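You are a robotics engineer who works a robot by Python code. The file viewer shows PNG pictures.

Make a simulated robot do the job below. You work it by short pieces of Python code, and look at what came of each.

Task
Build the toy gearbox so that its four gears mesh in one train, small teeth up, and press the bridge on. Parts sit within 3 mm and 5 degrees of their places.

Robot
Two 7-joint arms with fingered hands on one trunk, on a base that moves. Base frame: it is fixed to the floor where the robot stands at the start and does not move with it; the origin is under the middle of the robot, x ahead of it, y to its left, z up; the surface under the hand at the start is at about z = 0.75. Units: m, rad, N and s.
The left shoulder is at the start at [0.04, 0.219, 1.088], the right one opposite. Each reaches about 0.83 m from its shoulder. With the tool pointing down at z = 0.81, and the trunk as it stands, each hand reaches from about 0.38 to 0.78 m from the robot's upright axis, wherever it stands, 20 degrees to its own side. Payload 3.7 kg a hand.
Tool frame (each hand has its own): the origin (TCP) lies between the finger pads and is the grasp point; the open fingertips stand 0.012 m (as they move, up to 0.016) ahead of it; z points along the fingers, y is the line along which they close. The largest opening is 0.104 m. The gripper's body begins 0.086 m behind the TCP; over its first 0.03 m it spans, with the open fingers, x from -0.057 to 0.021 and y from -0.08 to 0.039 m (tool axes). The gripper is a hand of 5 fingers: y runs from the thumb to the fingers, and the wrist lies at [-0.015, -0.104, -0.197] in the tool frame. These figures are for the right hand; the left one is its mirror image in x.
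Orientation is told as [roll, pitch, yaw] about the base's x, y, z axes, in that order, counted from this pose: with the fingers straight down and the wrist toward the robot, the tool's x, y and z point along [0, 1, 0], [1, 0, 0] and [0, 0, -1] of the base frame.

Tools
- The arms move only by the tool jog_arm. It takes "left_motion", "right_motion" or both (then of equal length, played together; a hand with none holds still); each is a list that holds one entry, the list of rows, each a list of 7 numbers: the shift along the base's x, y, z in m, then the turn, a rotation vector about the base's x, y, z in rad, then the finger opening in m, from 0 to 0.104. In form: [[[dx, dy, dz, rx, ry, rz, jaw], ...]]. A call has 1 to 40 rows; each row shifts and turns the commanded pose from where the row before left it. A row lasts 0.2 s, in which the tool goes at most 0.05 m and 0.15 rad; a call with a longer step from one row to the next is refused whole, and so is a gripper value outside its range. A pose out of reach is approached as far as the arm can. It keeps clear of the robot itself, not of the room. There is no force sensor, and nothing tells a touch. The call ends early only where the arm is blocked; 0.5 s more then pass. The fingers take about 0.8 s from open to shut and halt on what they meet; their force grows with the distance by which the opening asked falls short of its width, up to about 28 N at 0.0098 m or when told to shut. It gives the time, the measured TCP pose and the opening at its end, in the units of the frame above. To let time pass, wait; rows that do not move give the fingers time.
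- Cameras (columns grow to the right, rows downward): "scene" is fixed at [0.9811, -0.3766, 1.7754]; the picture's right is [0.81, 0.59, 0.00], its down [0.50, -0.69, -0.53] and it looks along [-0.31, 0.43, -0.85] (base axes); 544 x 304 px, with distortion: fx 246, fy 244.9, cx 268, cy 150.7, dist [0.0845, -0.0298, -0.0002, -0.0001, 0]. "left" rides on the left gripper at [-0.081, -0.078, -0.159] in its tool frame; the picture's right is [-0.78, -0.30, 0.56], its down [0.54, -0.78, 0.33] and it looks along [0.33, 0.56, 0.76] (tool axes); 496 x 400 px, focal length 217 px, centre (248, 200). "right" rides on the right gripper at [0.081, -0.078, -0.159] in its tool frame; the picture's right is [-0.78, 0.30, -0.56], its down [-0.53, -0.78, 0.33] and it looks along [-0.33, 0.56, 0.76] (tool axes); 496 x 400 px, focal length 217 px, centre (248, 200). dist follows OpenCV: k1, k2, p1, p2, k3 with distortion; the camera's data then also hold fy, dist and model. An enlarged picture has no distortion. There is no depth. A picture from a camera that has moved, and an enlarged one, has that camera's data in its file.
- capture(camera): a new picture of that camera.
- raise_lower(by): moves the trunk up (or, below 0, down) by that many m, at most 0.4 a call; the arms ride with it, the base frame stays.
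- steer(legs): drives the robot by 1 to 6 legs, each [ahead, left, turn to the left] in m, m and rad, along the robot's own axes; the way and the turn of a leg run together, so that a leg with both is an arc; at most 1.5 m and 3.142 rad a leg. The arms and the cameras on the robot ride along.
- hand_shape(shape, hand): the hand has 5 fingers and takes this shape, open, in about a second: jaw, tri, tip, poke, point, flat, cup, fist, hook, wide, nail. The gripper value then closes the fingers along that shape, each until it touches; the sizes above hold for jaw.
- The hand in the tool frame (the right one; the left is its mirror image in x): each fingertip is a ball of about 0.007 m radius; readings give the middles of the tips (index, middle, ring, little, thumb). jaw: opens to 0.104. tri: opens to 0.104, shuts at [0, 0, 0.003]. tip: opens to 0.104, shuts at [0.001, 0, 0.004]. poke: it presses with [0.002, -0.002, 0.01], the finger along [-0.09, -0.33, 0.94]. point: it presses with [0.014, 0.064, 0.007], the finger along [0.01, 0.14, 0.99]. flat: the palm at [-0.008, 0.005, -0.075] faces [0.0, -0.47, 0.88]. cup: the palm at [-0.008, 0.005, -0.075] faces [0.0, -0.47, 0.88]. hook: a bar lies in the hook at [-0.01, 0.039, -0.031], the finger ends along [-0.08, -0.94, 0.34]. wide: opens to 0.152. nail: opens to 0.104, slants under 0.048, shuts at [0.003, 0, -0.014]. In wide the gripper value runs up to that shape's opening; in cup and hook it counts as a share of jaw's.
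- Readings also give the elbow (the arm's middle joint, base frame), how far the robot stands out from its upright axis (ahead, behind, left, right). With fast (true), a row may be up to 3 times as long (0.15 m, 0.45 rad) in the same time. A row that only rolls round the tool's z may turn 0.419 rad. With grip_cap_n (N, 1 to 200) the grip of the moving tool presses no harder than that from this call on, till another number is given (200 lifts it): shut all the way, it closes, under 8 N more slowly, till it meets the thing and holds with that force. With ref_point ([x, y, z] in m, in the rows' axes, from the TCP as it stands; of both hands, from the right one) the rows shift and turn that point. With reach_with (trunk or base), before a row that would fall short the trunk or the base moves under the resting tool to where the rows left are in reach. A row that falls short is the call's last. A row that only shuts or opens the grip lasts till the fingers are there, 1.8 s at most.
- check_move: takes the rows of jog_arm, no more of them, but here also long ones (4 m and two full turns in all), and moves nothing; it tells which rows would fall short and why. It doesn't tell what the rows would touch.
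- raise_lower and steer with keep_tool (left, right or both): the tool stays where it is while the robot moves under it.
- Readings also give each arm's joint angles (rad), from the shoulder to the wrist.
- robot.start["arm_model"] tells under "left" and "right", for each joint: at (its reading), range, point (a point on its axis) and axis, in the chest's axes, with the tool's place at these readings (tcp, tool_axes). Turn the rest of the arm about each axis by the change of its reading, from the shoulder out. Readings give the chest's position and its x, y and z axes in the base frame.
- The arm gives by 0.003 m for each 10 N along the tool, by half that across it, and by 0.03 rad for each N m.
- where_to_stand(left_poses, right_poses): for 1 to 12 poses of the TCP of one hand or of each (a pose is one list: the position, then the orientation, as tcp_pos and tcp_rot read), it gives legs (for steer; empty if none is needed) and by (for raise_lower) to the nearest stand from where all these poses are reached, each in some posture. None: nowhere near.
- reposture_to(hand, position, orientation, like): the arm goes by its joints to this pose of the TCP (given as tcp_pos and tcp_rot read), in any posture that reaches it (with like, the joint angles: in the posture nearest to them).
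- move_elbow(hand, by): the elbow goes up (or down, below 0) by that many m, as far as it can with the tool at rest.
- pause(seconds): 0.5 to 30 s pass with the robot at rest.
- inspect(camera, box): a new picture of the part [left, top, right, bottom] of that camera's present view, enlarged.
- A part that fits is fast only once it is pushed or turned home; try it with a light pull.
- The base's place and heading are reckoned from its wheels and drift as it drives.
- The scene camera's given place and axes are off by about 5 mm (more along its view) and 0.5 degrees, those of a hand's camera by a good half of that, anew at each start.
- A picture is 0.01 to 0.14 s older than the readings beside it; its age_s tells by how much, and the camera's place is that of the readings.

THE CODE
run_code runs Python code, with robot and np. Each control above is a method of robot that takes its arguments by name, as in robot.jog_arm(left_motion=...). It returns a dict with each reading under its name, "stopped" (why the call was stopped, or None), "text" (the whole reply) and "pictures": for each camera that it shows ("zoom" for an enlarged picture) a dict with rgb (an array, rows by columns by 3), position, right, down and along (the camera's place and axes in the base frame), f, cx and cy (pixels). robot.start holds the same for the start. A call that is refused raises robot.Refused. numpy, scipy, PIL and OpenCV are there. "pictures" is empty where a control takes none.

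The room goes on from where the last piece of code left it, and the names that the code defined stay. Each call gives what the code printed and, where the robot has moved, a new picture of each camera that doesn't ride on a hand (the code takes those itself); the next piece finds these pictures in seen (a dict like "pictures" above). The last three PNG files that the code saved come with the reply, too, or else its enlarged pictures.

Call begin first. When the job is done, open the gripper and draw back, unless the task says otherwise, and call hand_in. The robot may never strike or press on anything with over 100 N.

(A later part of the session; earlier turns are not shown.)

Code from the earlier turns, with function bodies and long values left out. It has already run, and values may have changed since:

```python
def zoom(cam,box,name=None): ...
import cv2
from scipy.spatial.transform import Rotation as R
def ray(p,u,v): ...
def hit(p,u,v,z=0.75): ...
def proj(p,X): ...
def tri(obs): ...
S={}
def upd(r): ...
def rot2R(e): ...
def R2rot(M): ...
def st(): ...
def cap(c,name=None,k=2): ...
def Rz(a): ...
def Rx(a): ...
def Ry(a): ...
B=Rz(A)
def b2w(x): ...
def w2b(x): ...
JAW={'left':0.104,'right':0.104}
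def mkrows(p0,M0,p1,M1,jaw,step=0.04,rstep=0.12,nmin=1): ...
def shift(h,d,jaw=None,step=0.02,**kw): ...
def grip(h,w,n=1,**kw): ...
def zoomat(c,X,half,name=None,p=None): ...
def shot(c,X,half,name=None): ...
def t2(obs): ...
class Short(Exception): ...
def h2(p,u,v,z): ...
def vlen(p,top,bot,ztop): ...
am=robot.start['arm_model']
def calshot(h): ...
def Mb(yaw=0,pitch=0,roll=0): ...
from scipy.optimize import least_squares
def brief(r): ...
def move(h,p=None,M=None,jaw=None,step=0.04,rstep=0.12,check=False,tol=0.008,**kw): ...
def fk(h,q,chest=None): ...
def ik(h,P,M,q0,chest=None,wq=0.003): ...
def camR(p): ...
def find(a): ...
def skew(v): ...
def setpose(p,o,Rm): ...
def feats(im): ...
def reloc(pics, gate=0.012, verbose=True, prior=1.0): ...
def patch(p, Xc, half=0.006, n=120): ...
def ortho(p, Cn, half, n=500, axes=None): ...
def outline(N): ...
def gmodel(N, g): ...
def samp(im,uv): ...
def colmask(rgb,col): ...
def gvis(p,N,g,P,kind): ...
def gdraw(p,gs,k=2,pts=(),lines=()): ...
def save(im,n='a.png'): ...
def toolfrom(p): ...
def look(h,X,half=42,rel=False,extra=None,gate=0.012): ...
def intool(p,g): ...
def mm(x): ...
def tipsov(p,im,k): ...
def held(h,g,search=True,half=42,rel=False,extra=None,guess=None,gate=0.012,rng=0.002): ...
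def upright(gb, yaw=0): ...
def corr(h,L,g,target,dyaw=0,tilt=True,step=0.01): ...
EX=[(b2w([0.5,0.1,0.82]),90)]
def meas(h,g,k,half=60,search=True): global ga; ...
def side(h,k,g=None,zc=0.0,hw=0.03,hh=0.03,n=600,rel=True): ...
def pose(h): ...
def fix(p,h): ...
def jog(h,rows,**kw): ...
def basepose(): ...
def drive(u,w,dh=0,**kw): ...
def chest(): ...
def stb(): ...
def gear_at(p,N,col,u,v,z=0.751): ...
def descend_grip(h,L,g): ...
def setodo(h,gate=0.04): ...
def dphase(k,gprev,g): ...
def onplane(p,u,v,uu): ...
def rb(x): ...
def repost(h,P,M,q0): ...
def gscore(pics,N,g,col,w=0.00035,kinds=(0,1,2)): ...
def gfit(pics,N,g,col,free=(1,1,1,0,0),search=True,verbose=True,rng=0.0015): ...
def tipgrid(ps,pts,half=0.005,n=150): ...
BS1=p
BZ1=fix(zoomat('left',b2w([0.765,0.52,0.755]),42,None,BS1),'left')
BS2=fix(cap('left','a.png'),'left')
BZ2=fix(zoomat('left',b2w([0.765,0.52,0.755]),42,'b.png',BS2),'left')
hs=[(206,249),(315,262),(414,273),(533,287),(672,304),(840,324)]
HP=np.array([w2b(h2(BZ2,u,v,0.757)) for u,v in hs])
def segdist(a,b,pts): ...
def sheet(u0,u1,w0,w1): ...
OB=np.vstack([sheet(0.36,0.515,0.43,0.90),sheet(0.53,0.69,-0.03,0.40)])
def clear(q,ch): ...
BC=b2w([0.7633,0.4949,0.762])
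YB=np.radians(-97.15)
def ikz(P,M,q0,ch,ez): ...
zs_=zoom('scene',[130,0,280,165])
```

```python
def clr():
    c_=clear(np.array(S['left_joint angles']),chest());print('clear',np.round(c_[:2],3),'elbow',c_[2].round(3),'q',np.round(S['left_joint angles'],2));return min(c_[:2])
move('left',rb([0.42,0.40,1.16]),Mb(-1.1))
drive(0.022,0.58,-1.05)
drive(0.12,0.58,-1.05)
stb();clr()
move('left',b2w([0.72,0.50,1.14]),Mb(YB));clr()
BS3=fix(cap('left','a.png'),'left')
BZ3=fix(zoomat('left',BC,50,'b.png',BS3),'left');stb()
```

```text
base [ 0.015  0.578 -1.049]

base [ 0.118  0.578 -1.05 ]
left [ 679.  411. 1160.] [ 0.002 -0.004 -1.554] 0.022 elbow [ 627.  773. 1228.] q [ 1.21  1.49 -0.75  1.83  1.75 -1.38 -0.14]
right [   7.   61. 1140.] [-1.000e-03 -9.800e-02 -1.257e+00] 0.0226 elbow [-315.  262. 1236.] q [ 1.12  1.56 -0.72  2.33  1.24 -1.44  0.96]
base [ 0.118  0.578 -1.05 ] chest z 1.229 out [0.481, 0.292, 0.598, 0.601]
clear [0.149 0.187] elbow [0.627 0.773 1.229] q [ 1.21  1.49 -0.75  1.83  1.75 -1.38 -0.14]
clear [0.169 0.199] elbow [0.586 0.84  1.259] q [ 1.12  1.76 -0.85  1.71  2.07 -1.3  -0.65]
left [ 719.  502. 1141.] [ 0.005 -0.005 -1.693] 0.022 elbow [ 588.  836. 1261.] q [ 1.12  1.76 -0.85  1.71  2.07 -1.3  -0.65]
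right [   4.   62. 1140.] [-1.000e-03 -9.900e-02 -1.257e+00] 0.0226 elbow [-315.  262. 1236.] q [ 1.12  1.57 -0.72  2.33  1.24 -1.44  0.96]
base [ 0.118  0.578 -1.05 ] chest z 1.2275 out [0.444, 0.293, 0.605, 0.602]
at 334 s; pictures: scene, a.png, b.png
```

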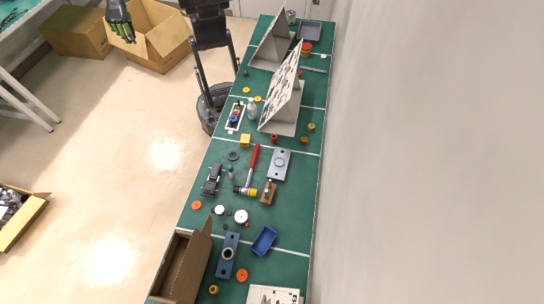

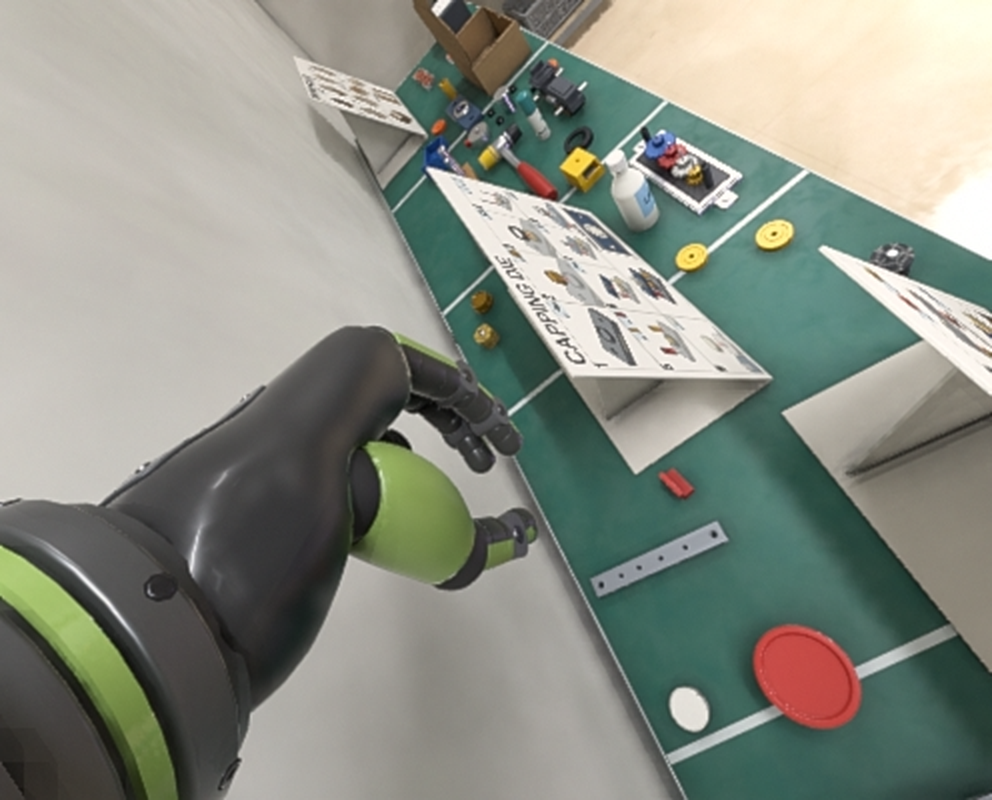

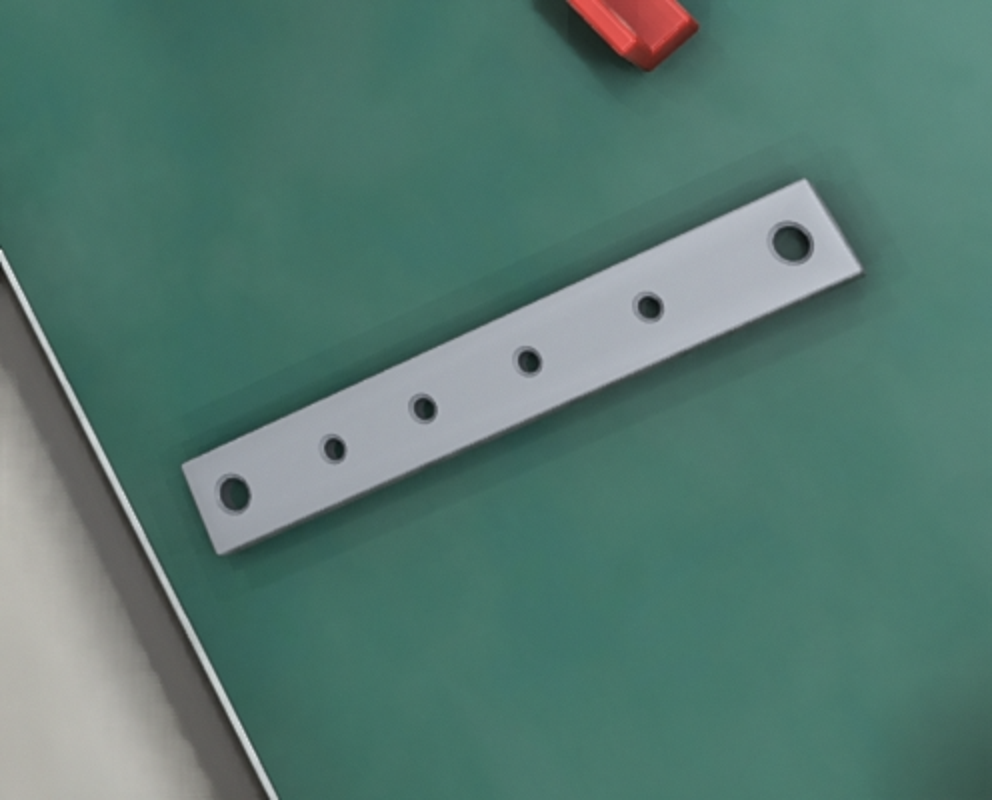

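```python
hs=[(233,493),(333,448),(423,408),(527,361),(648,307),(790,242)]
HP=np.array([w2b(h2(BZ3,u,v,0.757)) for u,v in hs]);print(mm(HP[[0,-1]]),mm(np.linalg.norm(np.diff(HP,axis=0),axis=1)))
print('edge',mm(w2b(h2(BZ3,3,255,0.751))),mm(w2b(h2(BZ3,277,797,0.751))))
print('s1top',mm(w2b(h2(BS3,573,376,1.01))),'s2top',mm(w2b(h2(BS3,822,248,1.012))),'s1back',mm(w2b(h2(BS3,636,472,0.753))),'s2back',mm(w2b(h2(BS3,783,413,0.753))))
BC=b2w((HP[0]+HP[-1])/2);d=HP[0]-HP[-1];YB=np.arctan2(d[1],d[0])-np.pi/2;print(mm(w2b(BC)),np.degrees(YB))
grip('left',0.036)
for z in(1.06,0.99,0.93,0.88):
    move('left',np.r_[BC[:2],z]+b2w([-0.015,0.01,0]),Mb(YB),step=0.025)
    if clr()<0.06: break
stb()
```

```text
[[831.2  481.04 757.  ]
 [688.24 499.49 757.  ]] [28.01 24.31 27.21 30.37 34.25]
edge [858.12 398.66 751.  ] [860.16 539.76 751.  ]
s1top [ 679.17  391.11 1010.  ] s2top [ 506.07  437.43 1012.  ] s1back [717.58 392.46 753.  ] s2back [547.39 434.18 753.  ]
[759.72 490.26 757.  ] -97.3531138731505
clear [0.167 0.198] elbow [0.59  0.834 1.256] q [ 1.04  1.74 -1.04  1.64  2.12 -1.1  -0.84]
clear [0.164 0.195] elbow [0.595 0.826 1.251] q [ 0.96  1.72 -1.19  1.63  2.17 -0.91 -0.96]
clear [0.156 0.181] elbow [0.603 0.814 1.24 ] q [ 0.9   1.66 -1.3   1.59  2.25 -0.76 -1.1 ]
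clear [0.146 0.164] elbow [0.611 0.8   1.225] q [ 0.84  1.6  -1.37  1.53  2.32 -0.66 -1.2 ]
left [744. 501. 882.] [ 1.000e-03  4.000e-03 -1.695e+00] 0.0337 elbow [ 611.  798. 1226.] q [ 0.84  1.6  -1.37  1.53  2.32 -0.66 -1.2 ]
right [   5.   62. 1141.] [-0.003 -0.099 -1.257] 0.0226 elbow [-315.  262. 1236.] q [ 1.12  1.57 -0.72  2.33  1.24 -1.44  0.96]
base [ 0.118  0.578 -1.05 ] chest z 1.2284 out [0.444, 0.293, 0.637, 0.602]
at 340 s; pictures: scene
```

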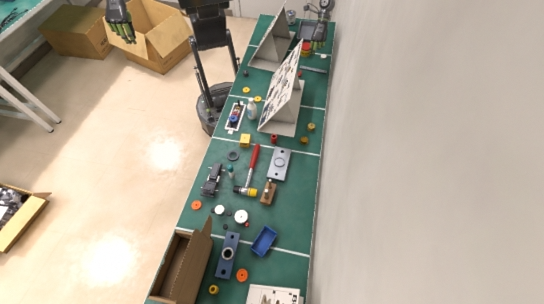

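```python
HX=np.array([71.8,43.8,19.5,-7.75,-38.0,-71.8])/1000   # PL,A1..A4,PR along the bar's x
BD=dict(L=0.1636,W=0.0217,rp=0.0046,ra=0.0032,T=0.006)
def bmodel(b,D=None):
    D=D or BD;P=[];Nn=[];K=[]
    for x in np.linspace(-D['L']/2+.002,D['L']/2-.002,60):
        P+= [[x,D['W']/2,0],[x,-D['W']/2,0]];Nn+=[[0,1,0],[0,-1,0]];K+=[0,1]
    for y in np.linspace(-.008,.008,14):
        P+= [[D['L']/2,y,0],[-D['L']/2,y,0]];Nn+=[[1,0,0],[-1,0,0]];K+=[2,3]
    for i,x in enumerate(HX):
        r_=D['rp'] if i in(0,5) else D['ra']
        for a in np.arange(24)*2*np.pi/24: P.append([x+r_*np.cos(a),r_*np.sin(a),0]);Nn.append([-np.cos(a),-np.sin(a),0]);K.append(4+i)
    return np.array(P)@b['R'].T+b['c'],np.array(Nn,float)@b['R'].T,np.array(K)
def bdraw(p,b,k=2,pts=(),bottom=False):
    im=cv2.resize(p['rgb'],None,fx=k,fy=k,interpolation=cv2.INTER_CUBIC)
    P,_,K=bmodel(b)
    for u,v in proj(p,P)*k-.5:
        if abs(u)<5000 and abs(v)<5000: cv2.circle(im,(int(round(u)),int(round(v))),1 if k>1 else 0,(255,0,255),-1)
    for Xp in pts:
        u,v=proj(p,Xp)*k-.5;cv2.drawMarker(im,(int(round(u)),int(round(v))),(255,0,0),cv2.MARKER_CROSS,9,1)
    return im
b0=dict(c=BC.copy(),R=B@Rz(YB+np.pi/2))
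L=look('left',BC,75)
save(bdraw(L[0],b0),'a.png')
save(ortho(L[0],BC,(0.09,0.02),1400,axes=(-b0['R'][:,0],b0['R'][:,1])),'b.png')
zs_=zoom('scene',[285,0,345,85]);save(zs_['rgb'],'c.png')
```

```text
at 340 s; pictures: a.png, b.png, c.png
```

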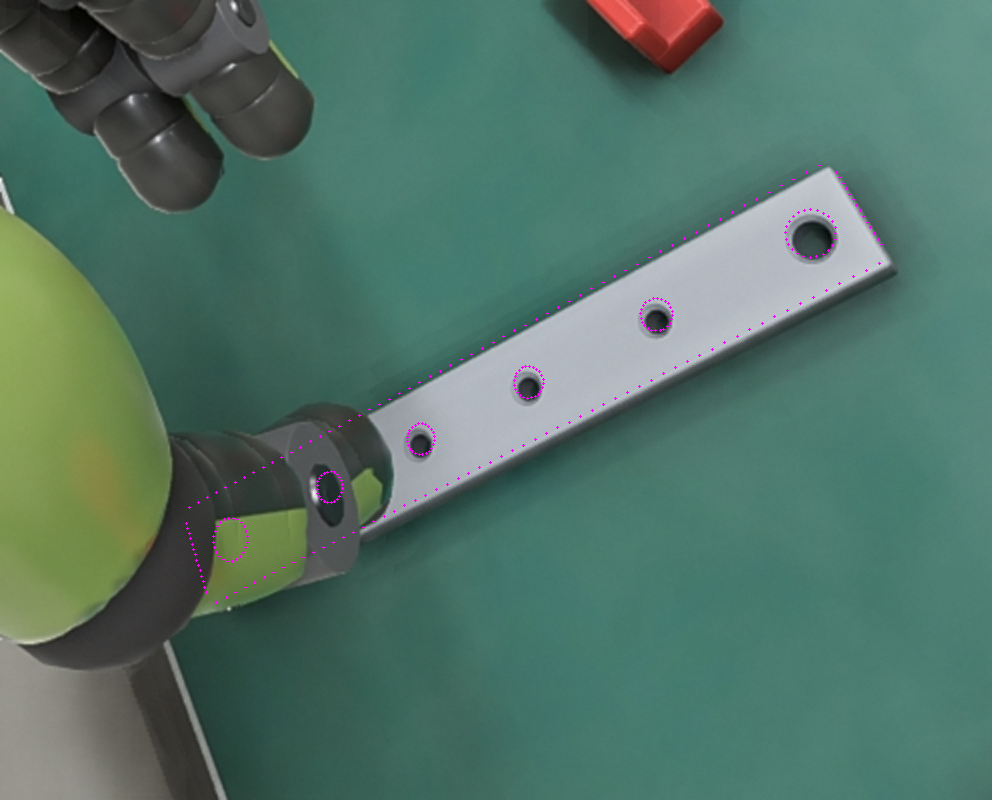

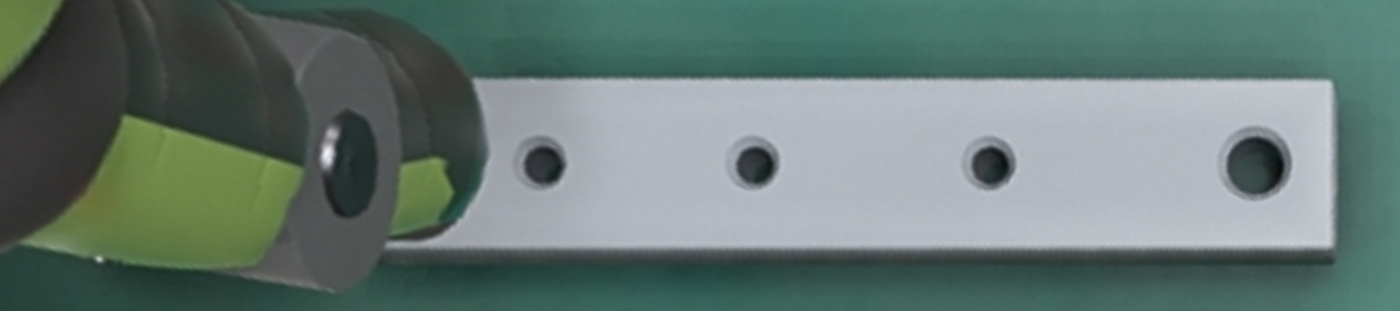

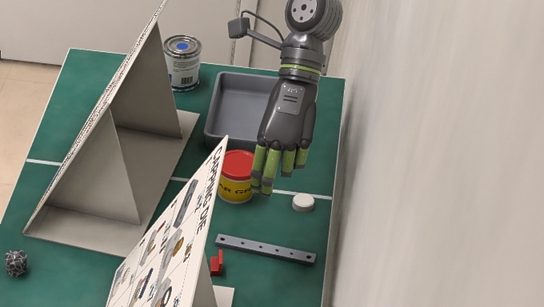

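```python
BD=dict(L=0.1636,W=0.0218,rp=0.0036,ra=0.0024,T=0.0065)
def bmodel(b,D=None):
    D=D or BD;P=[];Nn=[];K=[]
    xs=np.linspace(-D['L']/2+.002,D['L']/2-.002,60);ys=np.linspace(-.008,.008,14);a=np.arange(24)*2*np.pi/24
    for k,sg in((0,1),(1,-1)): P.append(np.c_[xs,0*xs+sg*D['W']/2,0*xs]);Nn.append(np.tile([0,sg,0],(60,1)));K+=[k]*60
    for k,sg in((2,1),(3,-1)): P.append(np.c_[0*ys+sg*D['L']/2,ys,0*ys]);Nn.append(np.tile([sg,0,0],(14,1)));K+=[k]*14
    for i,x in enumerate(HX):
        r_=D['rp'] if i in(0,5) else D['ra'];P.append(np.c_[x+r_*np.cos(a),r_*np.sin(a),0*a-0.001]);Nn.append(np.c_[-np.cos(a),-np.sin(a),0*a]);K+=[4+i]*24
    return np.vstack(P)@b['R'].T+b['c'],np.vstack(Nn)@b['R'].T,np.array(K)
def bfit(pics,b,free=(1,1,1,0,0,1),dims=False,ws=(.003,.002,.0012,.0008,.0006,.0005),verbose=True):
    global BD
    def app(b,x): return dict(c=b['c']+x[:3]/1000,R=b['R']@R.from_rotvec(x[3:6]/60).as_matrix())
    def dd(x): return dict(BD,L=BD['L']+x[6]/1000,W=BD['W']+x[7]/1000,rp=BD['rp']+x[8]/1000,ra=BD['ra']+x[9]/1000)
    for w in ws:
        P,Nn,K=bmodel(b);data=[]
        for p in pics:
            if 'fl' not in p: p['fl']=cv2.GaussianBlur(p['rgb'].astype(np.float32),(0,0),0.7)
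            ts=np.linspace(-w,w,41);uv=proj(p,(P[:,None]+Nn[:,None]*ts[None,:,None]).reshape(-1,3)).reshape(len(P),41,2)
            prof=samp(p['fl'],uv);gr=-np.gradient(prof.sum(2),axis=1)/(ts[1]-ts[0])/1000;i=gr.argmax(1);mx=gr.max(1);E=P+Nn*ts[i][:,None]
            ins=samp(p['fl'],proj(p,E-Nn*np.where(K<4,0.0008,0.0016)[:,None]))
            H_,W_=p['rgb'].shape[:2]
            v=(i>0)&(i<40)&(mx>50)&(ins[:,2]>85)&(ins[:,2]>0.97*ins[:,1])&(uv.min((1,2))>2)&(uv[...,0].max(1)<W_-2)&(uv[...,1].max(1)<H_-2)
            T=np.cross(b['R'][:,2],Nn);t2_=proj(p,E+T*1e-4)-proj(p,E);n2=np.c_[t2_[:,1],-t2_[:,0]];n2/=np.linalg.norm(n2,axis=1)[:,None]
            data.append((p,v,proj(p,E)[v],n2[v]))
        def rs(x):
            Pm,_,_=bmodel(app(b,x),dd(x));return np.concatenate([((proj(p,Pm[v])-E)*n2).sum(1) for p,v,E,n2 in data])
        pw=np.array([0.05 if f else 300 for f in free]+[0.05 if dims else 300]*4)
        s_=least_squares(lambda x:np.r_[rs(x),pw*x],np.zeros(10),loss='cauchy' if w<.001 else 'soft_l1',f_scale=0.5);er=rs(s_.x);b=app(b,s_.x)
        if dims: BD=dd(s_.x)
    if verbose:
        Q=B.T@b['R'];print('bar n',[[int((d[1]&(K==k)).sum()) for k in range(10)] for d in data],'med %.2f'%np.median(abs(er)),'c',mm(w2b(b['c'])),'yaw %.2f slope %.2f roll %.2f'%(np.degrees(np.arctan2(Q[1,0],Q[0,0])),np.degrees(Q[2,0]),np.degrees(Q[2,1])))
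    return b
b3=bfit([BZ3],b0,dims=True);print(BD)
bb=bfit(L[:1],b0,dims=True);print(BD)
bfit(L[:1],bb,free=(1,1,1,1,1,1));bfit([BZ3],b3)
save(bdraw(L[0],bb),'a.png')
```

```text
bar n [[60, 60, 14, 14, 24, 22, 24, 24, 24, 23]] med 0.22 c [759.46 490.71 758.78] yaw -7.36 slope -0.00 roll -0.00
{'L': np.float64(0.16371982527406614), 'W': np.float64(0.021850627238930522), 'rp': np.float64(0.003769581414434765), 'ra': np.float64(0.002418069035170589), 'T': 0.0065}
bar n [[44, 40, 0, 14, 0, 4, 24, 24, 22, 24]] med 0.19 c [760.25 491.77 758.65] yaw -7.40 slope 0.00 roll -0.00
{'L': np.float64(0.16389786029186632), 'W': np.float64(0.021707446313412374), 'rp': np.float64(0.003677803346497488), 'ra': np.float64(0.002441284134023386), 'T': 0.0065}
bar n [[44, 40, 0, 14, 0, 4, 24, 24, 22, 24]] med 0.19 c [760.3  491.7  758.42] yaw -7.30 slope 0.33 roll -0.32
bar n [[60, 60, 12, 14, 24, 22, 24, 24, 23, 23]] med 0.23 c [759.47 490.72 758.84] yaw -7.36 slope -0.00 roll -0.00
at 340 s; pictures: a.png
```

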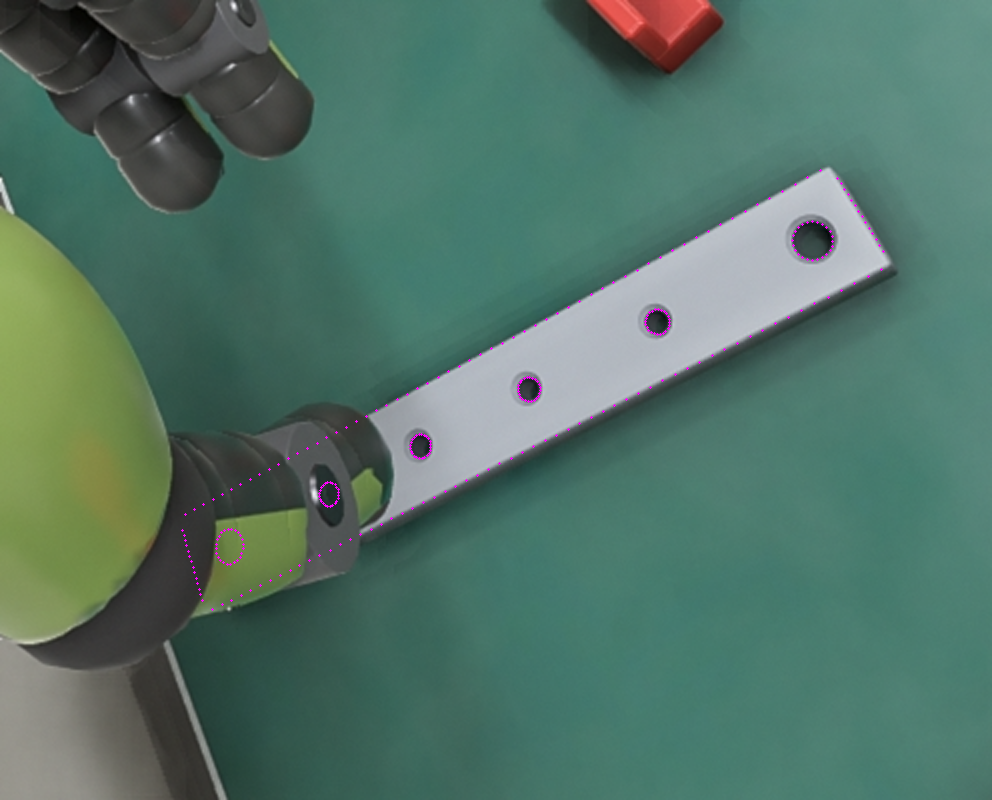

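```python
def bintool(p,b):
    P,M=toolfrom(p);Q=M.T@b['R'];a=M.T@(b['c']-P)
    print('bar in tool',mm(a),'yaw %.2f slope %.2f roll %.2f'%(np.degrees(np.arctan2(Q[1,0],Q[0,0])),np.degrees(-Q[2,0]),np.degrees(Q[2,1])));return a,Q
YB=np.radians(-97.36);MBr=Mb(YB)
for z in(0.84,0.795):
    move('left',np.r_[bb['c'][:2],z],MBr,step=0.02);assert clr()>0.05
L=look('left',bb['c']-0.025*bb['R'][:,0],100)
bb=bfit(L[:1],bb);ba,bQ=bintool(L[0],bb)
zs_=zoom('scene',[285,0,345,85]);save(zs_['rgb'],'c.png')
save(tipsov(L[0],bdraw(L[0],bb),2),'a.png')
```

```text
clear [0.128 0.15 ] elbow [0.622 0.774 1.197] q [ 0.8   1.47 -1.38  1.36  2.42 -0.66 -1.35]
clear [0.112 0.133] elbow [0.624 0.759 1.175] q [ 0.72  1.39 -1.38  1.27  2.48 -0.61 -1.44]
bar n [[33, 46, 0, 14, 0, 0, 23, 23, 24, 24]] med 0.20 c [762.69 490.84 759.42] yaw -7.28 slope 0.00 roll 0.00
bar in tool [ 0.93 -0.55 37.78] yaw 0.08 slope -0.19 roll 0.42
at 342 s; pictures: scene, c.png, a.png
```

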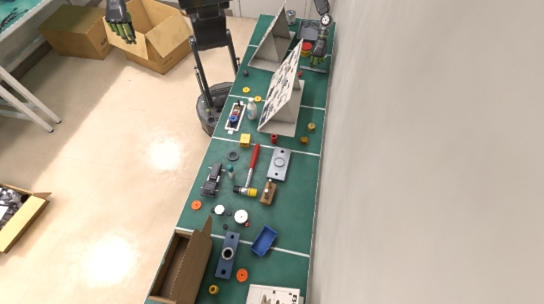

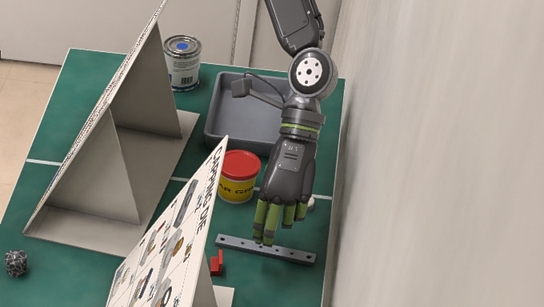

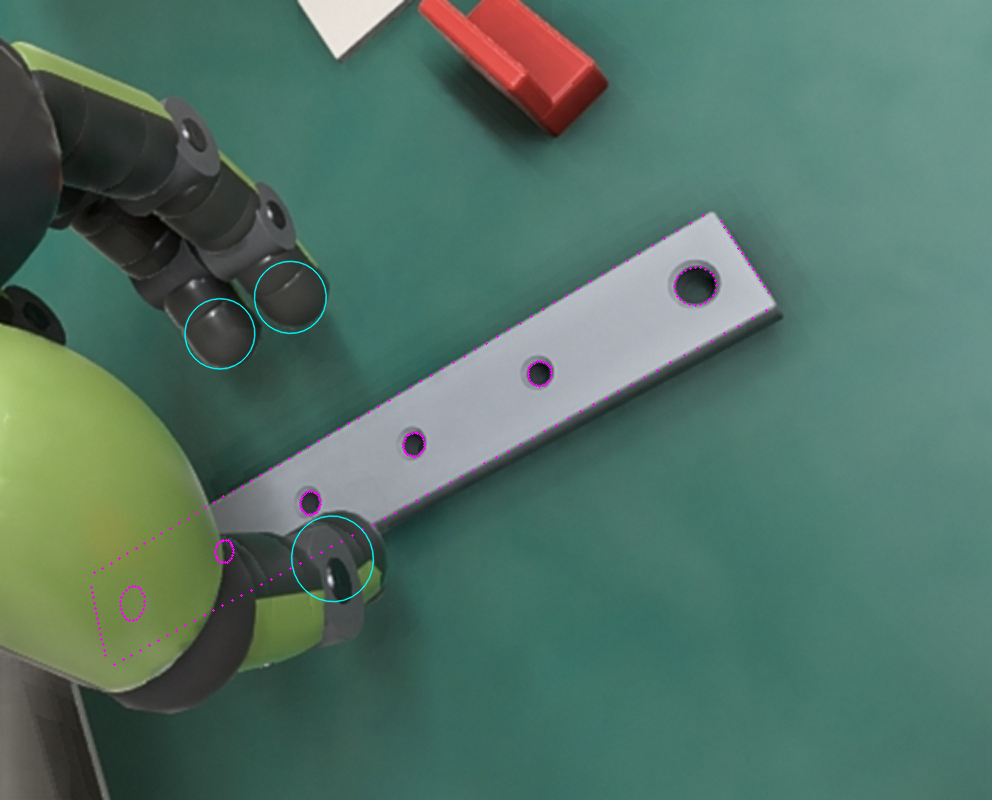

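```python
print(vlen(L[0],(776,305),(783,317),bb['c'][2]))
P,M=toolfrom(L[0]);d=M@(ba-[0,0,0.009]);shift('left',d,step=0.007);clr()
L=look('left',bb['c']-0.025*bb['R'][:,0],110)
bb=bfit(L[:1],bb);ba,bQ=bintool(L[0],bb);print(S['left_tcp_pos'],S['left_fingertips'])
save(tipsov(L[0],bdraw(L[0],bb),2),'a.png')
cn=bb['c']+bb['R']@[-0.075,-0.008,-0.004];z=look('left',cn,42)[0]
im=patch(z,bb['c']+bb['R']@[-BD['L']/2,-BD['W']/2,0],0.012,480);save(im,'b.png');dd_=bb['c']+bb['R']@[-BD['L']/2,-BD['W']/2,0]-z['position'];print(np.hypot(*dd_[:2])/np.linalg.norm(dd_))
```

```text
(np.float64(0.00770000000000004), np.float64(0.8240634349412429))
clear [0.099 0.121] elbow [0.625 0.744 1.157] q [ 0.72  1.32 -1.44  1.17  2.59 -0.6  -1.56]
bar n [[39, 40, 0, 14, 0, 0, 24, 24, 24, 24]] med 0.24 c [761.06 491.21 758.68] yaw -7.32 slope 0.00 roll 0.00
bar in tool [0.05 0.15 7.8 ] yaw 0.07 slope -0.10 roll 0.41
[0.4992, 0.7669, 0.768] [[-0.0078, 0.0244, 0.0042], [0.0092, 0.0258, 0.0035], [0.0253, -0.0067, -0.056], [0.0358, -0.0081, -0.0623], [0.0014, -0.0249, 0.0031]]
0.4595826699940828
at 343 s; pictures: scene, a.png, b.png
```

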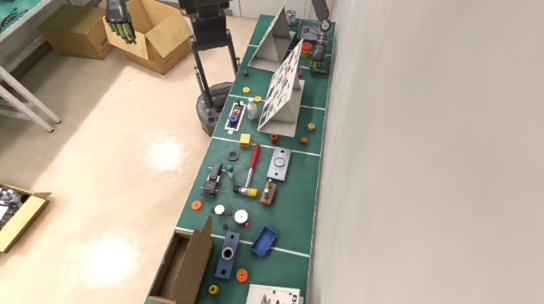

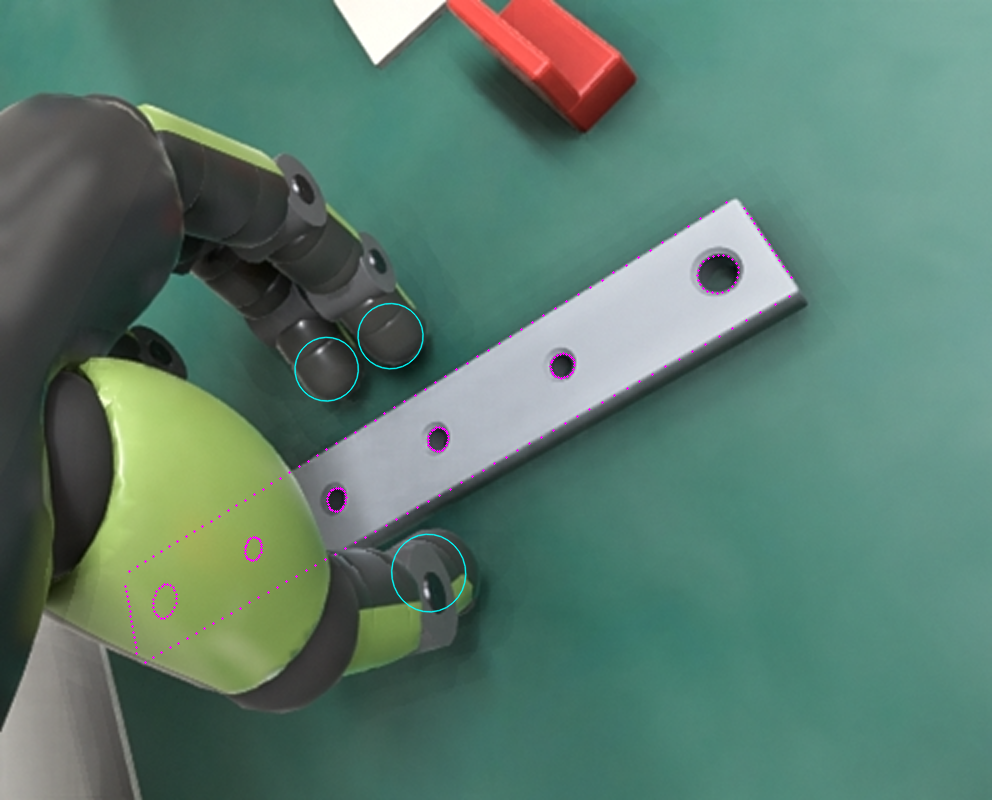

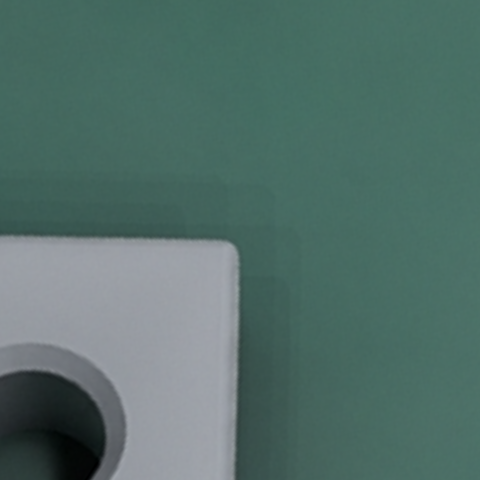

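```python
BD['T']=0.008
shift('left',[0,0,-0.0043],step=0.0015)
L=look('left',bb['c']-0.025*bb['R'][:,0],110);bb=bfit(L[:1],bb);ba,bQ=bintool(L[0],bb)
grip('left',0.0,grip_cap_n=7);print(S['left_grip_width'],S['left_fingertips'])
grip('left',0.0,grip_cap_n=11,n=2)
L=look('left',bb['c']-0.025*bb['R'][:,0],110);bb=bfit(L[:1],bb,free=(1,)*6);ba,bQ=bintool(L[0],bb)
shift('left',[0,0,0.016],step=0.005)
def bheld(h='left',rel=False,half=110):
    global ba,bQ
    P,M=pose(h);L=look(h,P+M@(ba+[-0.025,0,0]),half,rel=rel,extra=EX if rel else None);P,M=toolfrom(L[0])
    b=bfit(L[:1],dict(c=P+M@ba,R=M@bQ),free=(1,)*6);ba,bQ=bintool(L[0],b);return L,b
L,bb=bheld();print(S['left_grip_width'])
save(tipsov(L[0],bdraw(L[0],bb),2),'a.png')
zs_=zoom('scene',[285,35,345,85]);save(zs_['rgb'],'c.png')
```

```text
bar n [[38, 39, 0, 14, 0, 0, 22, 23, 23, 24]] med 0.20 c [760.45 491.15 759.15] yaw -7.38 slope 0.00 roll 0.00
bar in tool [-0.31 -0.1   4.03] yaw 0.04 slope -0.09 roll 0.41
0.0143 [[-0.009, 0.0146, 0.0032], [0.008, 0.0145, 0.0042], [0.0234, -0.0067, -0.0598], [0.0358, -0.0076, -0.0655], [0.0003, -0.0141, 0.0025]]
bar n [[30, 31, 2, 14, 0, 0, 12, 24, 24, 23]] med 0.18 c [760.9  492.08 759.39] yaw -7.83 slope -0.56 roll 0.51
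bar in tool [-0.65 -0.46  4.47] yaw 0.62 slope -0.67 roll -0.05
bar n [[30, 32, 0, 14, 0, 0, 3, 23, 24, 24]] med 0.19 c [763.96 494.1  773.19] yaw -10.51 slope 1.46 roll -9.84
bar in tool [ 0.1  -2.11  5.85] yaw 3.20 slope 1.31 roll 10.23
0.0126
at 348 s; pictures: scene, a.png, c.png
```

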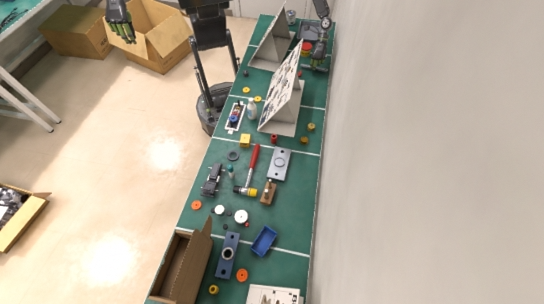

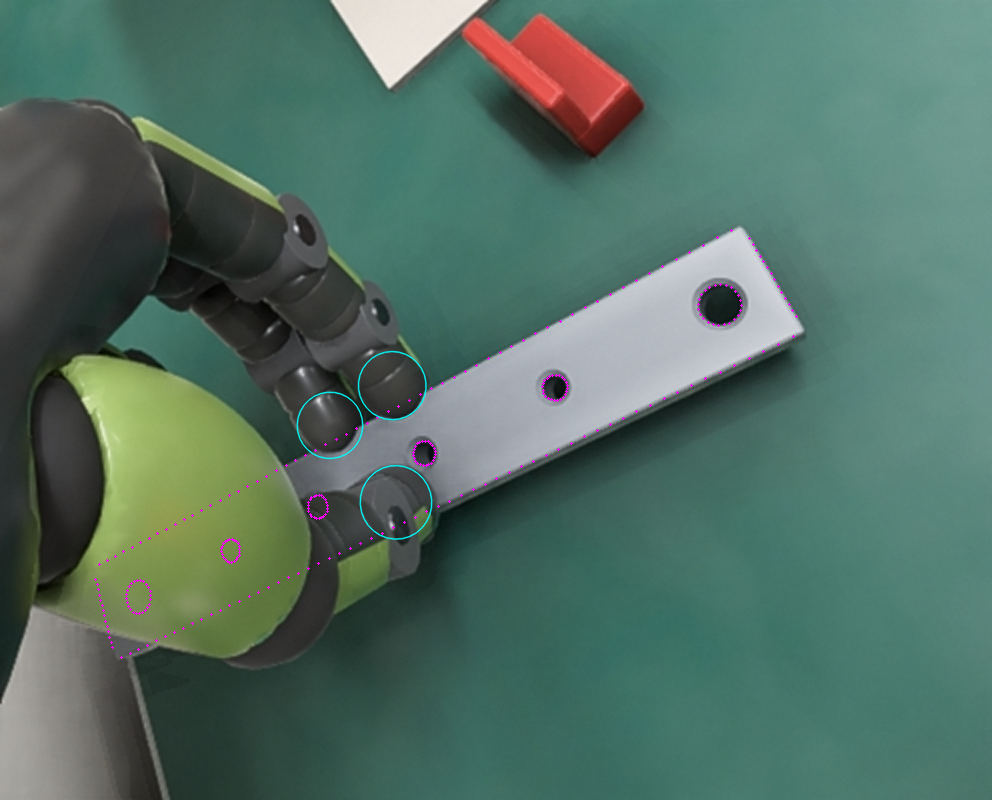

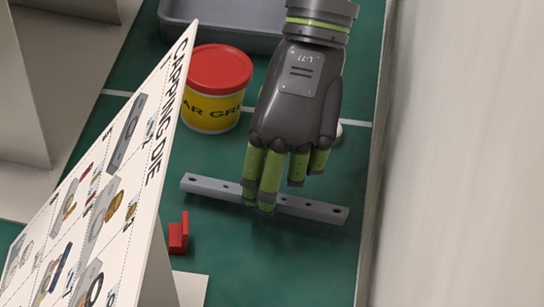

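```python
for i in range(2):
    upd(robot.pause(seconds=1.5));L,bb=bheld();print(S['left_grip_width'],S['left_fingertips'][:2],S['left_fingertips'][4])
P,M=pose('left');z=look('left',P+M@[0,0,0.005],42)[0]
save(tipsov(z,bdraw(z,bb),2),'a.png')
zs_=zoom('scene',[300,55,330,78]);save(zs_['rgb'],'c.png')
```

```text
bar n [[28, 32, 0, 14, 0, 0, 1, 19, 22, 24]] med 0.20 c [763.17 494.32 773.95] yaw -10.88 slope -0.20 roll -9.15
bar in tool [-0.12 -2.1   5.44] yaw 3.59 slope -0.30 roll 9.52
0.0135 [[-0.0082, 0.0123, 0.0026], [0.0092, 0.0127, 0.0036]] [-0.0006, -0.0105, 0.0018]
bar n [[29, 32, 0, 14, 0, 0, 1, 20, 22, 24]] med 0.17 c [763.2  494.37 774.01] yaw -10.48 slope 0.63 roll -9.61
bar in tool [-0.08 -2.17  5.38] yaw 3.18 slope 0.53 roll 9.98
0.0135 [[-0.0082, 0.0123, 0.0026], [0.0092, 0.0127, 0.0036]] [-0.0006, -0.0105, 0.0018]
at 351 s; pictures: scene, a.png, c.png
```

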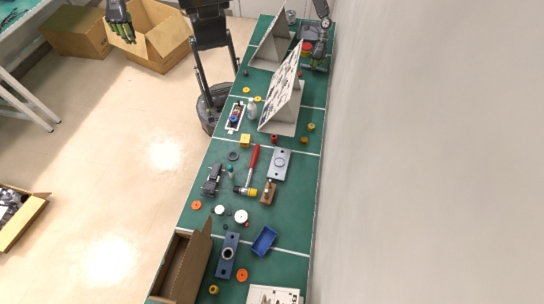

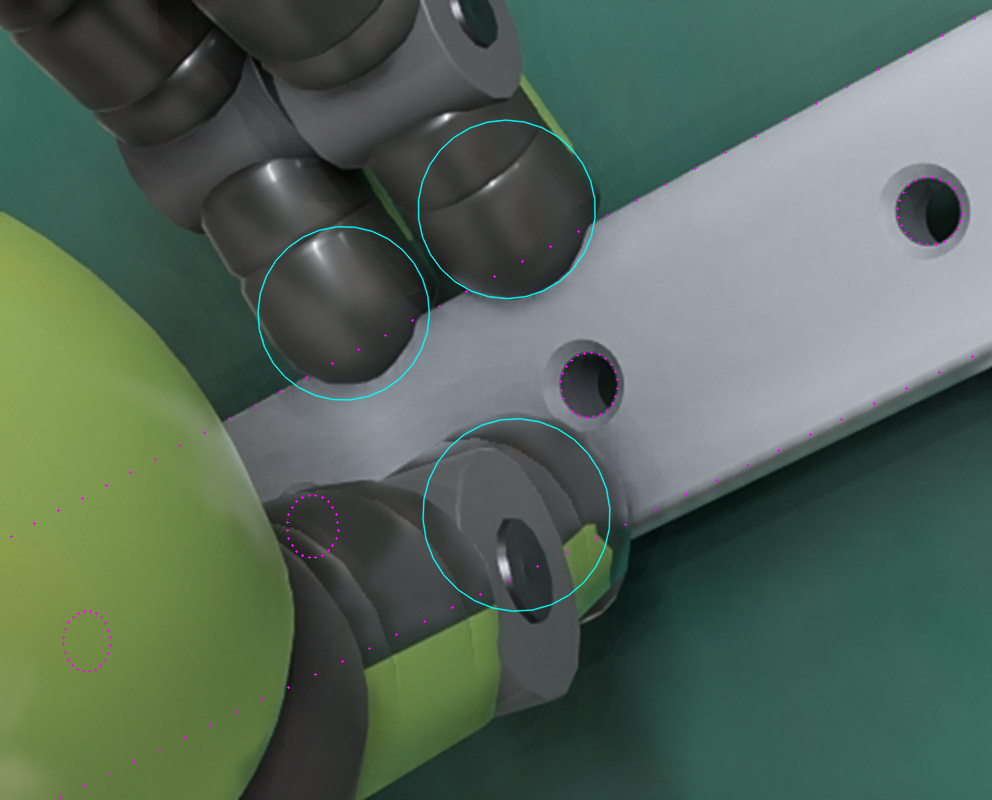

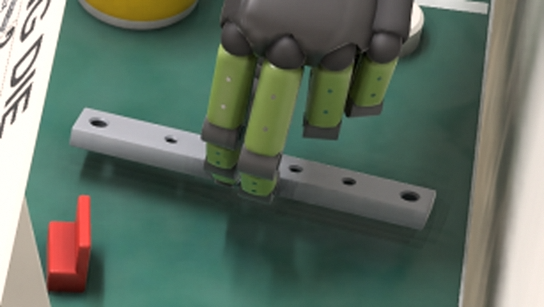

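```python
shift('left',[0,0,-0.0138],step=0.003)
grip('left',0.036,n=3)
shift('left',[0,0,0.04],step=0.012)
b0=dict(c=np.r_[bb['c'][:2],0.759],R=B@Rz(np.radians(-10.5)))
r=upd(robot.hand_shape(shape='nail',hand='left'));brief(r)
grip('left',0.034,n=5);print(S['left_grip_width'],S['left_fingertips']);clr()
L=look('left',b0['c']-0.025*b0['R'][:,0],100)
bb=bfit(L[:1],b0);ba,bQ=bintool(L[0],bb)
save(tipsov(L[0],bdraw(L[0],bb),2),'a.png')
zs_=zoom('scene',[295,40,335,78]);save(zs_['rgb'],'c.png')
```

```text
0.0336 [[-0.0019, 0.0235, -0.0135], [0.009, -0.0044, -0.047], [0.0257, -0.0071, -0.056], [0.0362, -0.0081, -0.0618], [-0.0017, -0.0252, -0.0144]]
clear [0.117 0.138] elbow [0.624 0.763 1.181] q [ 0.76  1.41 -1.41  1.28  2.48 -0.62 -1.43]
bar n [[38, 51, 0, 14, 0, 4, 14, 24, 23, 24]] med 0.19 c [761.54 494.43 759.85] yaw -10.32 slope 0.00 roll 0.00
bar in tool [-0.06 -1.84 45.69] yaw 3.05 slope -0.17 roll 0.49
at 358 s; pictures: scene, a.png, c.png
```

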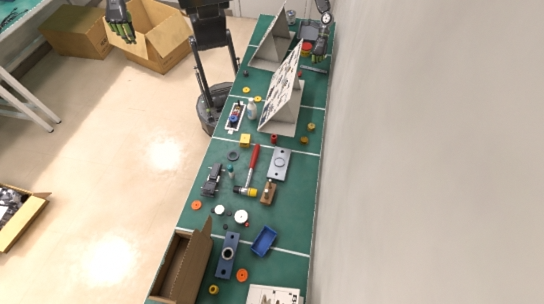

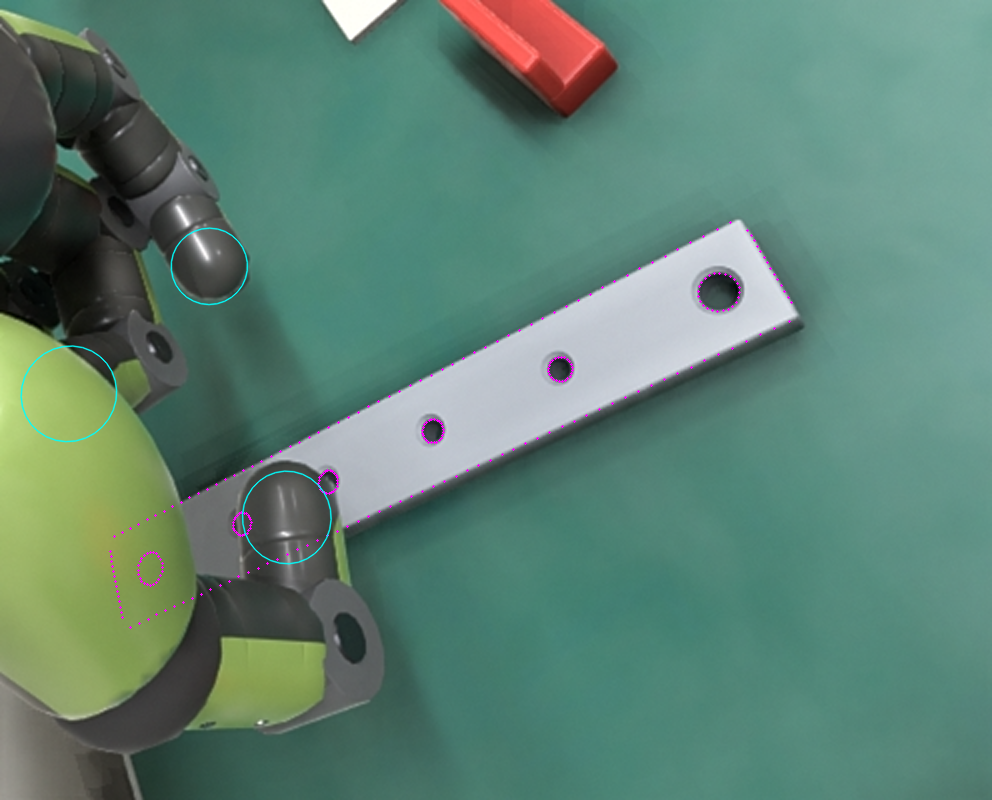

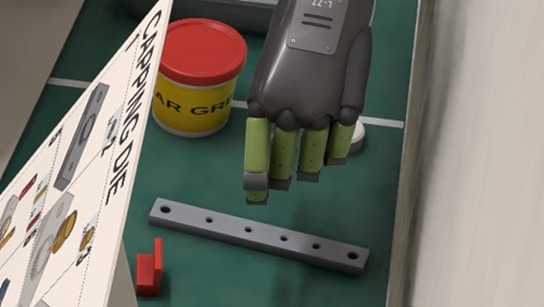

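```python
NT=np.array([-0.002,-0.0008,0.0])
P,M=toolfrom(L[0]);Q=B.T@bb['R'];YB=np.arctan2(Q[1,0],Q[0,0])-np.pi/2;Mn=Mb(YB)
jog('left',mkrows(P,M,bb['c']-Mn@(NT+[0,0,0.02]),Mn,JAW['left'],0.01))
def btab(h='left'):
    global ba,bQ,bb
    L=look(h,bb['c']-0.025*bb['R'][:,0],115);bb=bfit(L[:1],bb,verbose=False);ba,bQ=bintool(L[0],bb);print('  tcp z',S[h+'_tcp_pos'][2],S[h+'_grip_width'],S[h+'_fingertips'][0],S[h+'_fingertips'][4]);return L
L=btab();P,M=toolfrom(L[0]);shift('left',M@(ba-NT-[0,0,-0.009]),step=0.006);assert clr()>0.04
L=btab();P,M=toolfrom(L[0]);shift('left',M@(ba-NT-[0,0,-0.0135]),step=0.002)
L=btab()
shift('left',[0,0,-0.002],step=0.001);L=btab()
save(tipsov(L[0],bdraw(L[0],bb),2),'a.png')
zs_=zoom('scene',[298,52,330,78]);save(zs_['rgb'],'c.png')
```

```text
bar in tool [-1.88 -1.65 20.27] yaw 0.24 slope 0.24 roll -0.61
  tcp z 0.7793 0.0336 [-0.0019, 0.0235, -0.0135] [-0.0017, -0.0252, -0.0144]
clear [0.083 0.106] elbow [0.622 0.74  1.136] q [ 0.59  1.25 -1.28  1.06  2.58 -0.69 -1.65]
bar in tool [-0.95  0.15 -8.39] yaw 0.24 slope 0.29 roll -0.55
  tcp z 0.7507 0.0336 [-0.0019, 0.0235, -0.0135] [-0.0017, -0.0252, -0.0144]
bar in tool [ -2.22  -1.67 -13.72] yaw 0.28 slope 0.14 roll -0.57
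  tcp z 0.7464 0.0336 [-0.0019, 0.0235, -0.0135] [-0.0017, -0.0252, -0.0144]
bar in tool [ -2.43  -1.65 -15.68] yaw 0.22 slope 0.29 roll -0.63
  tcp z 0.742 0.0336 [-0.0019, 0.0235, -0.0135] [-0.0017, -0.0252, -0.0144]
at 362 s; pictures: scene, a.png, c.png
```

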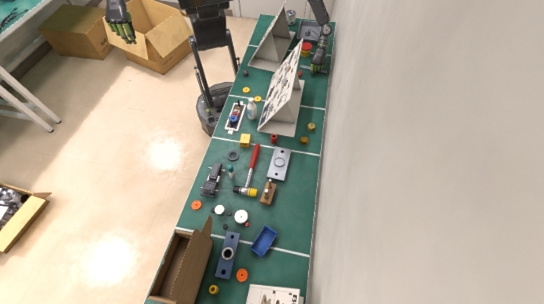

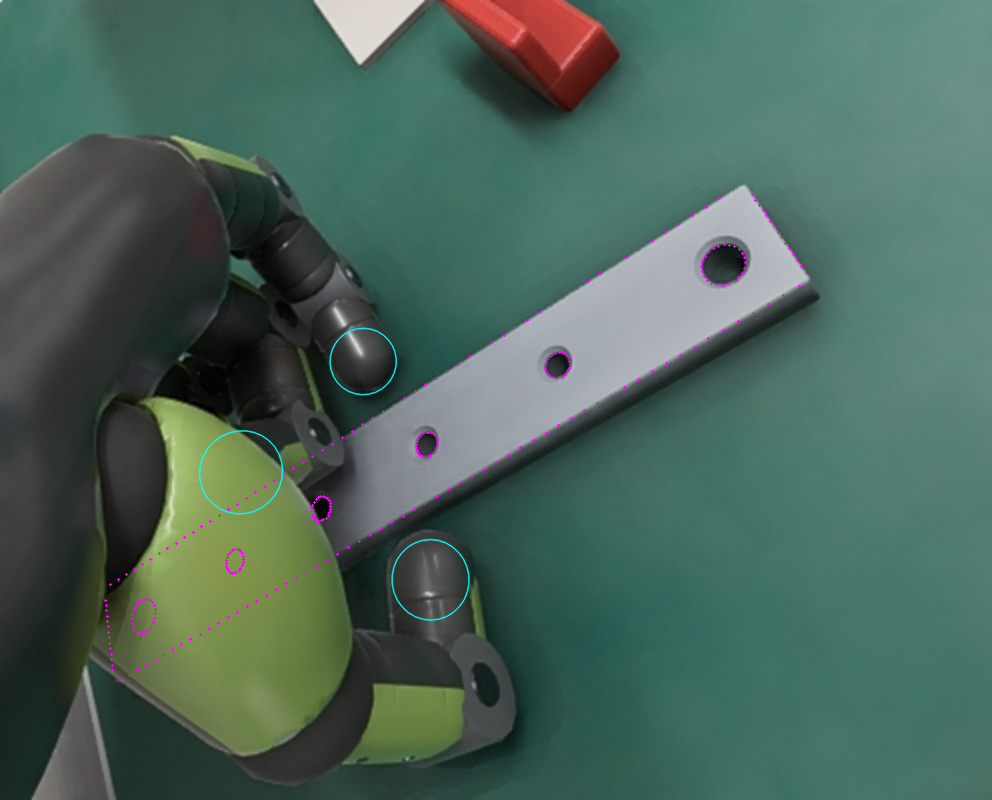

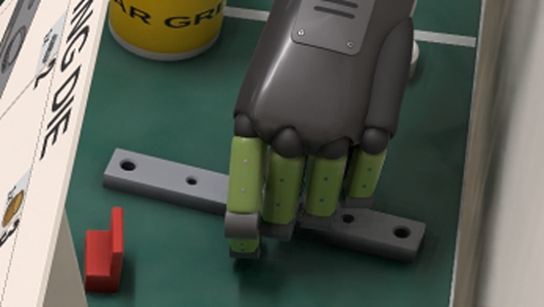

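```python
P,M=pose('left');shift('left',M@[0,-0.0006,0.0015],step=0.001);L=btab()
shift('left',[0,0,-0.001],step=0.001);L=btab()
save(tipsov(L[0],bdraw(L[0],bb,1),1),'a.png')
```

```text
bar in tool [ -2.6   -1.57 -16.32] yaw 0.32 slope 0.15 roll -0.64
  tcp z 0.7428 0.0345 [-0.0019, 0.0235, -0.0135] [-0.0017, -0.0252, -0.0144]
bar in tool [ -2.6   -1.37 -16.37] yaw 0.28 slope 0.20 roll -0.69
  tcp z 0.7428 0.0345 [-0.0019, 0.0235, -0.0135] [-0.0017, -0.0252, -0.0144]
at 363 s; pictures: scene, a.png
```

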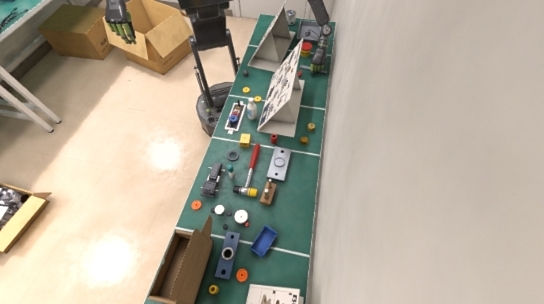

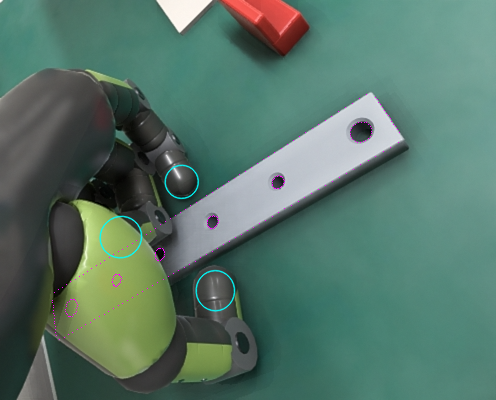

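```python
grip('left',0.0,grip_cap_n=5);L=btab();im1=tipsov(L[0],bdraw(L[0],bb,1),1)
shift('left',[0,0,0.016],step=0.008)
L,bb=bheld(half=115);print(S['left_grip_width'],S['left_fingertips'])
save(np.hstack([im1,tipsov(L[0],bdraw(L[0],bb,1),1)]),'a.png')
zs_=zoom('scene',[298,50,330,78]);save(zs_['rgb'],'c.png')
```

```text
bar in tool [ -3.21  -0.86 -16.49] yaw 0.41 slope 0.11 roll -0.60
  tcp z 0.7427 0.0254 [-0.003, 0.018, -0.0134] [-0.0019, -0.0196, -0.0149]
bar n [[9, 4, 0, 4, 0, 0, 0, 1, 7, 5]] med 0.40 c [758.88 493.88 770.32] yaw -15.13 slope -11.41 roll 0.82
bar in tool [ -5.77   1.06 -14.87] yaw 5.00 slope -11.24 roll -1.36
0.0143 [[-0.0044, 0.0063, -0.0127], [0.009, -0.0044, -0.047], [0.0257, -0.0071, -0.056], [0.0362, -0.0081, -0.0618], [-0.0025, -0.0223, -0.0143]]
at 365 s; pictures: scene, a.png, c.png
```

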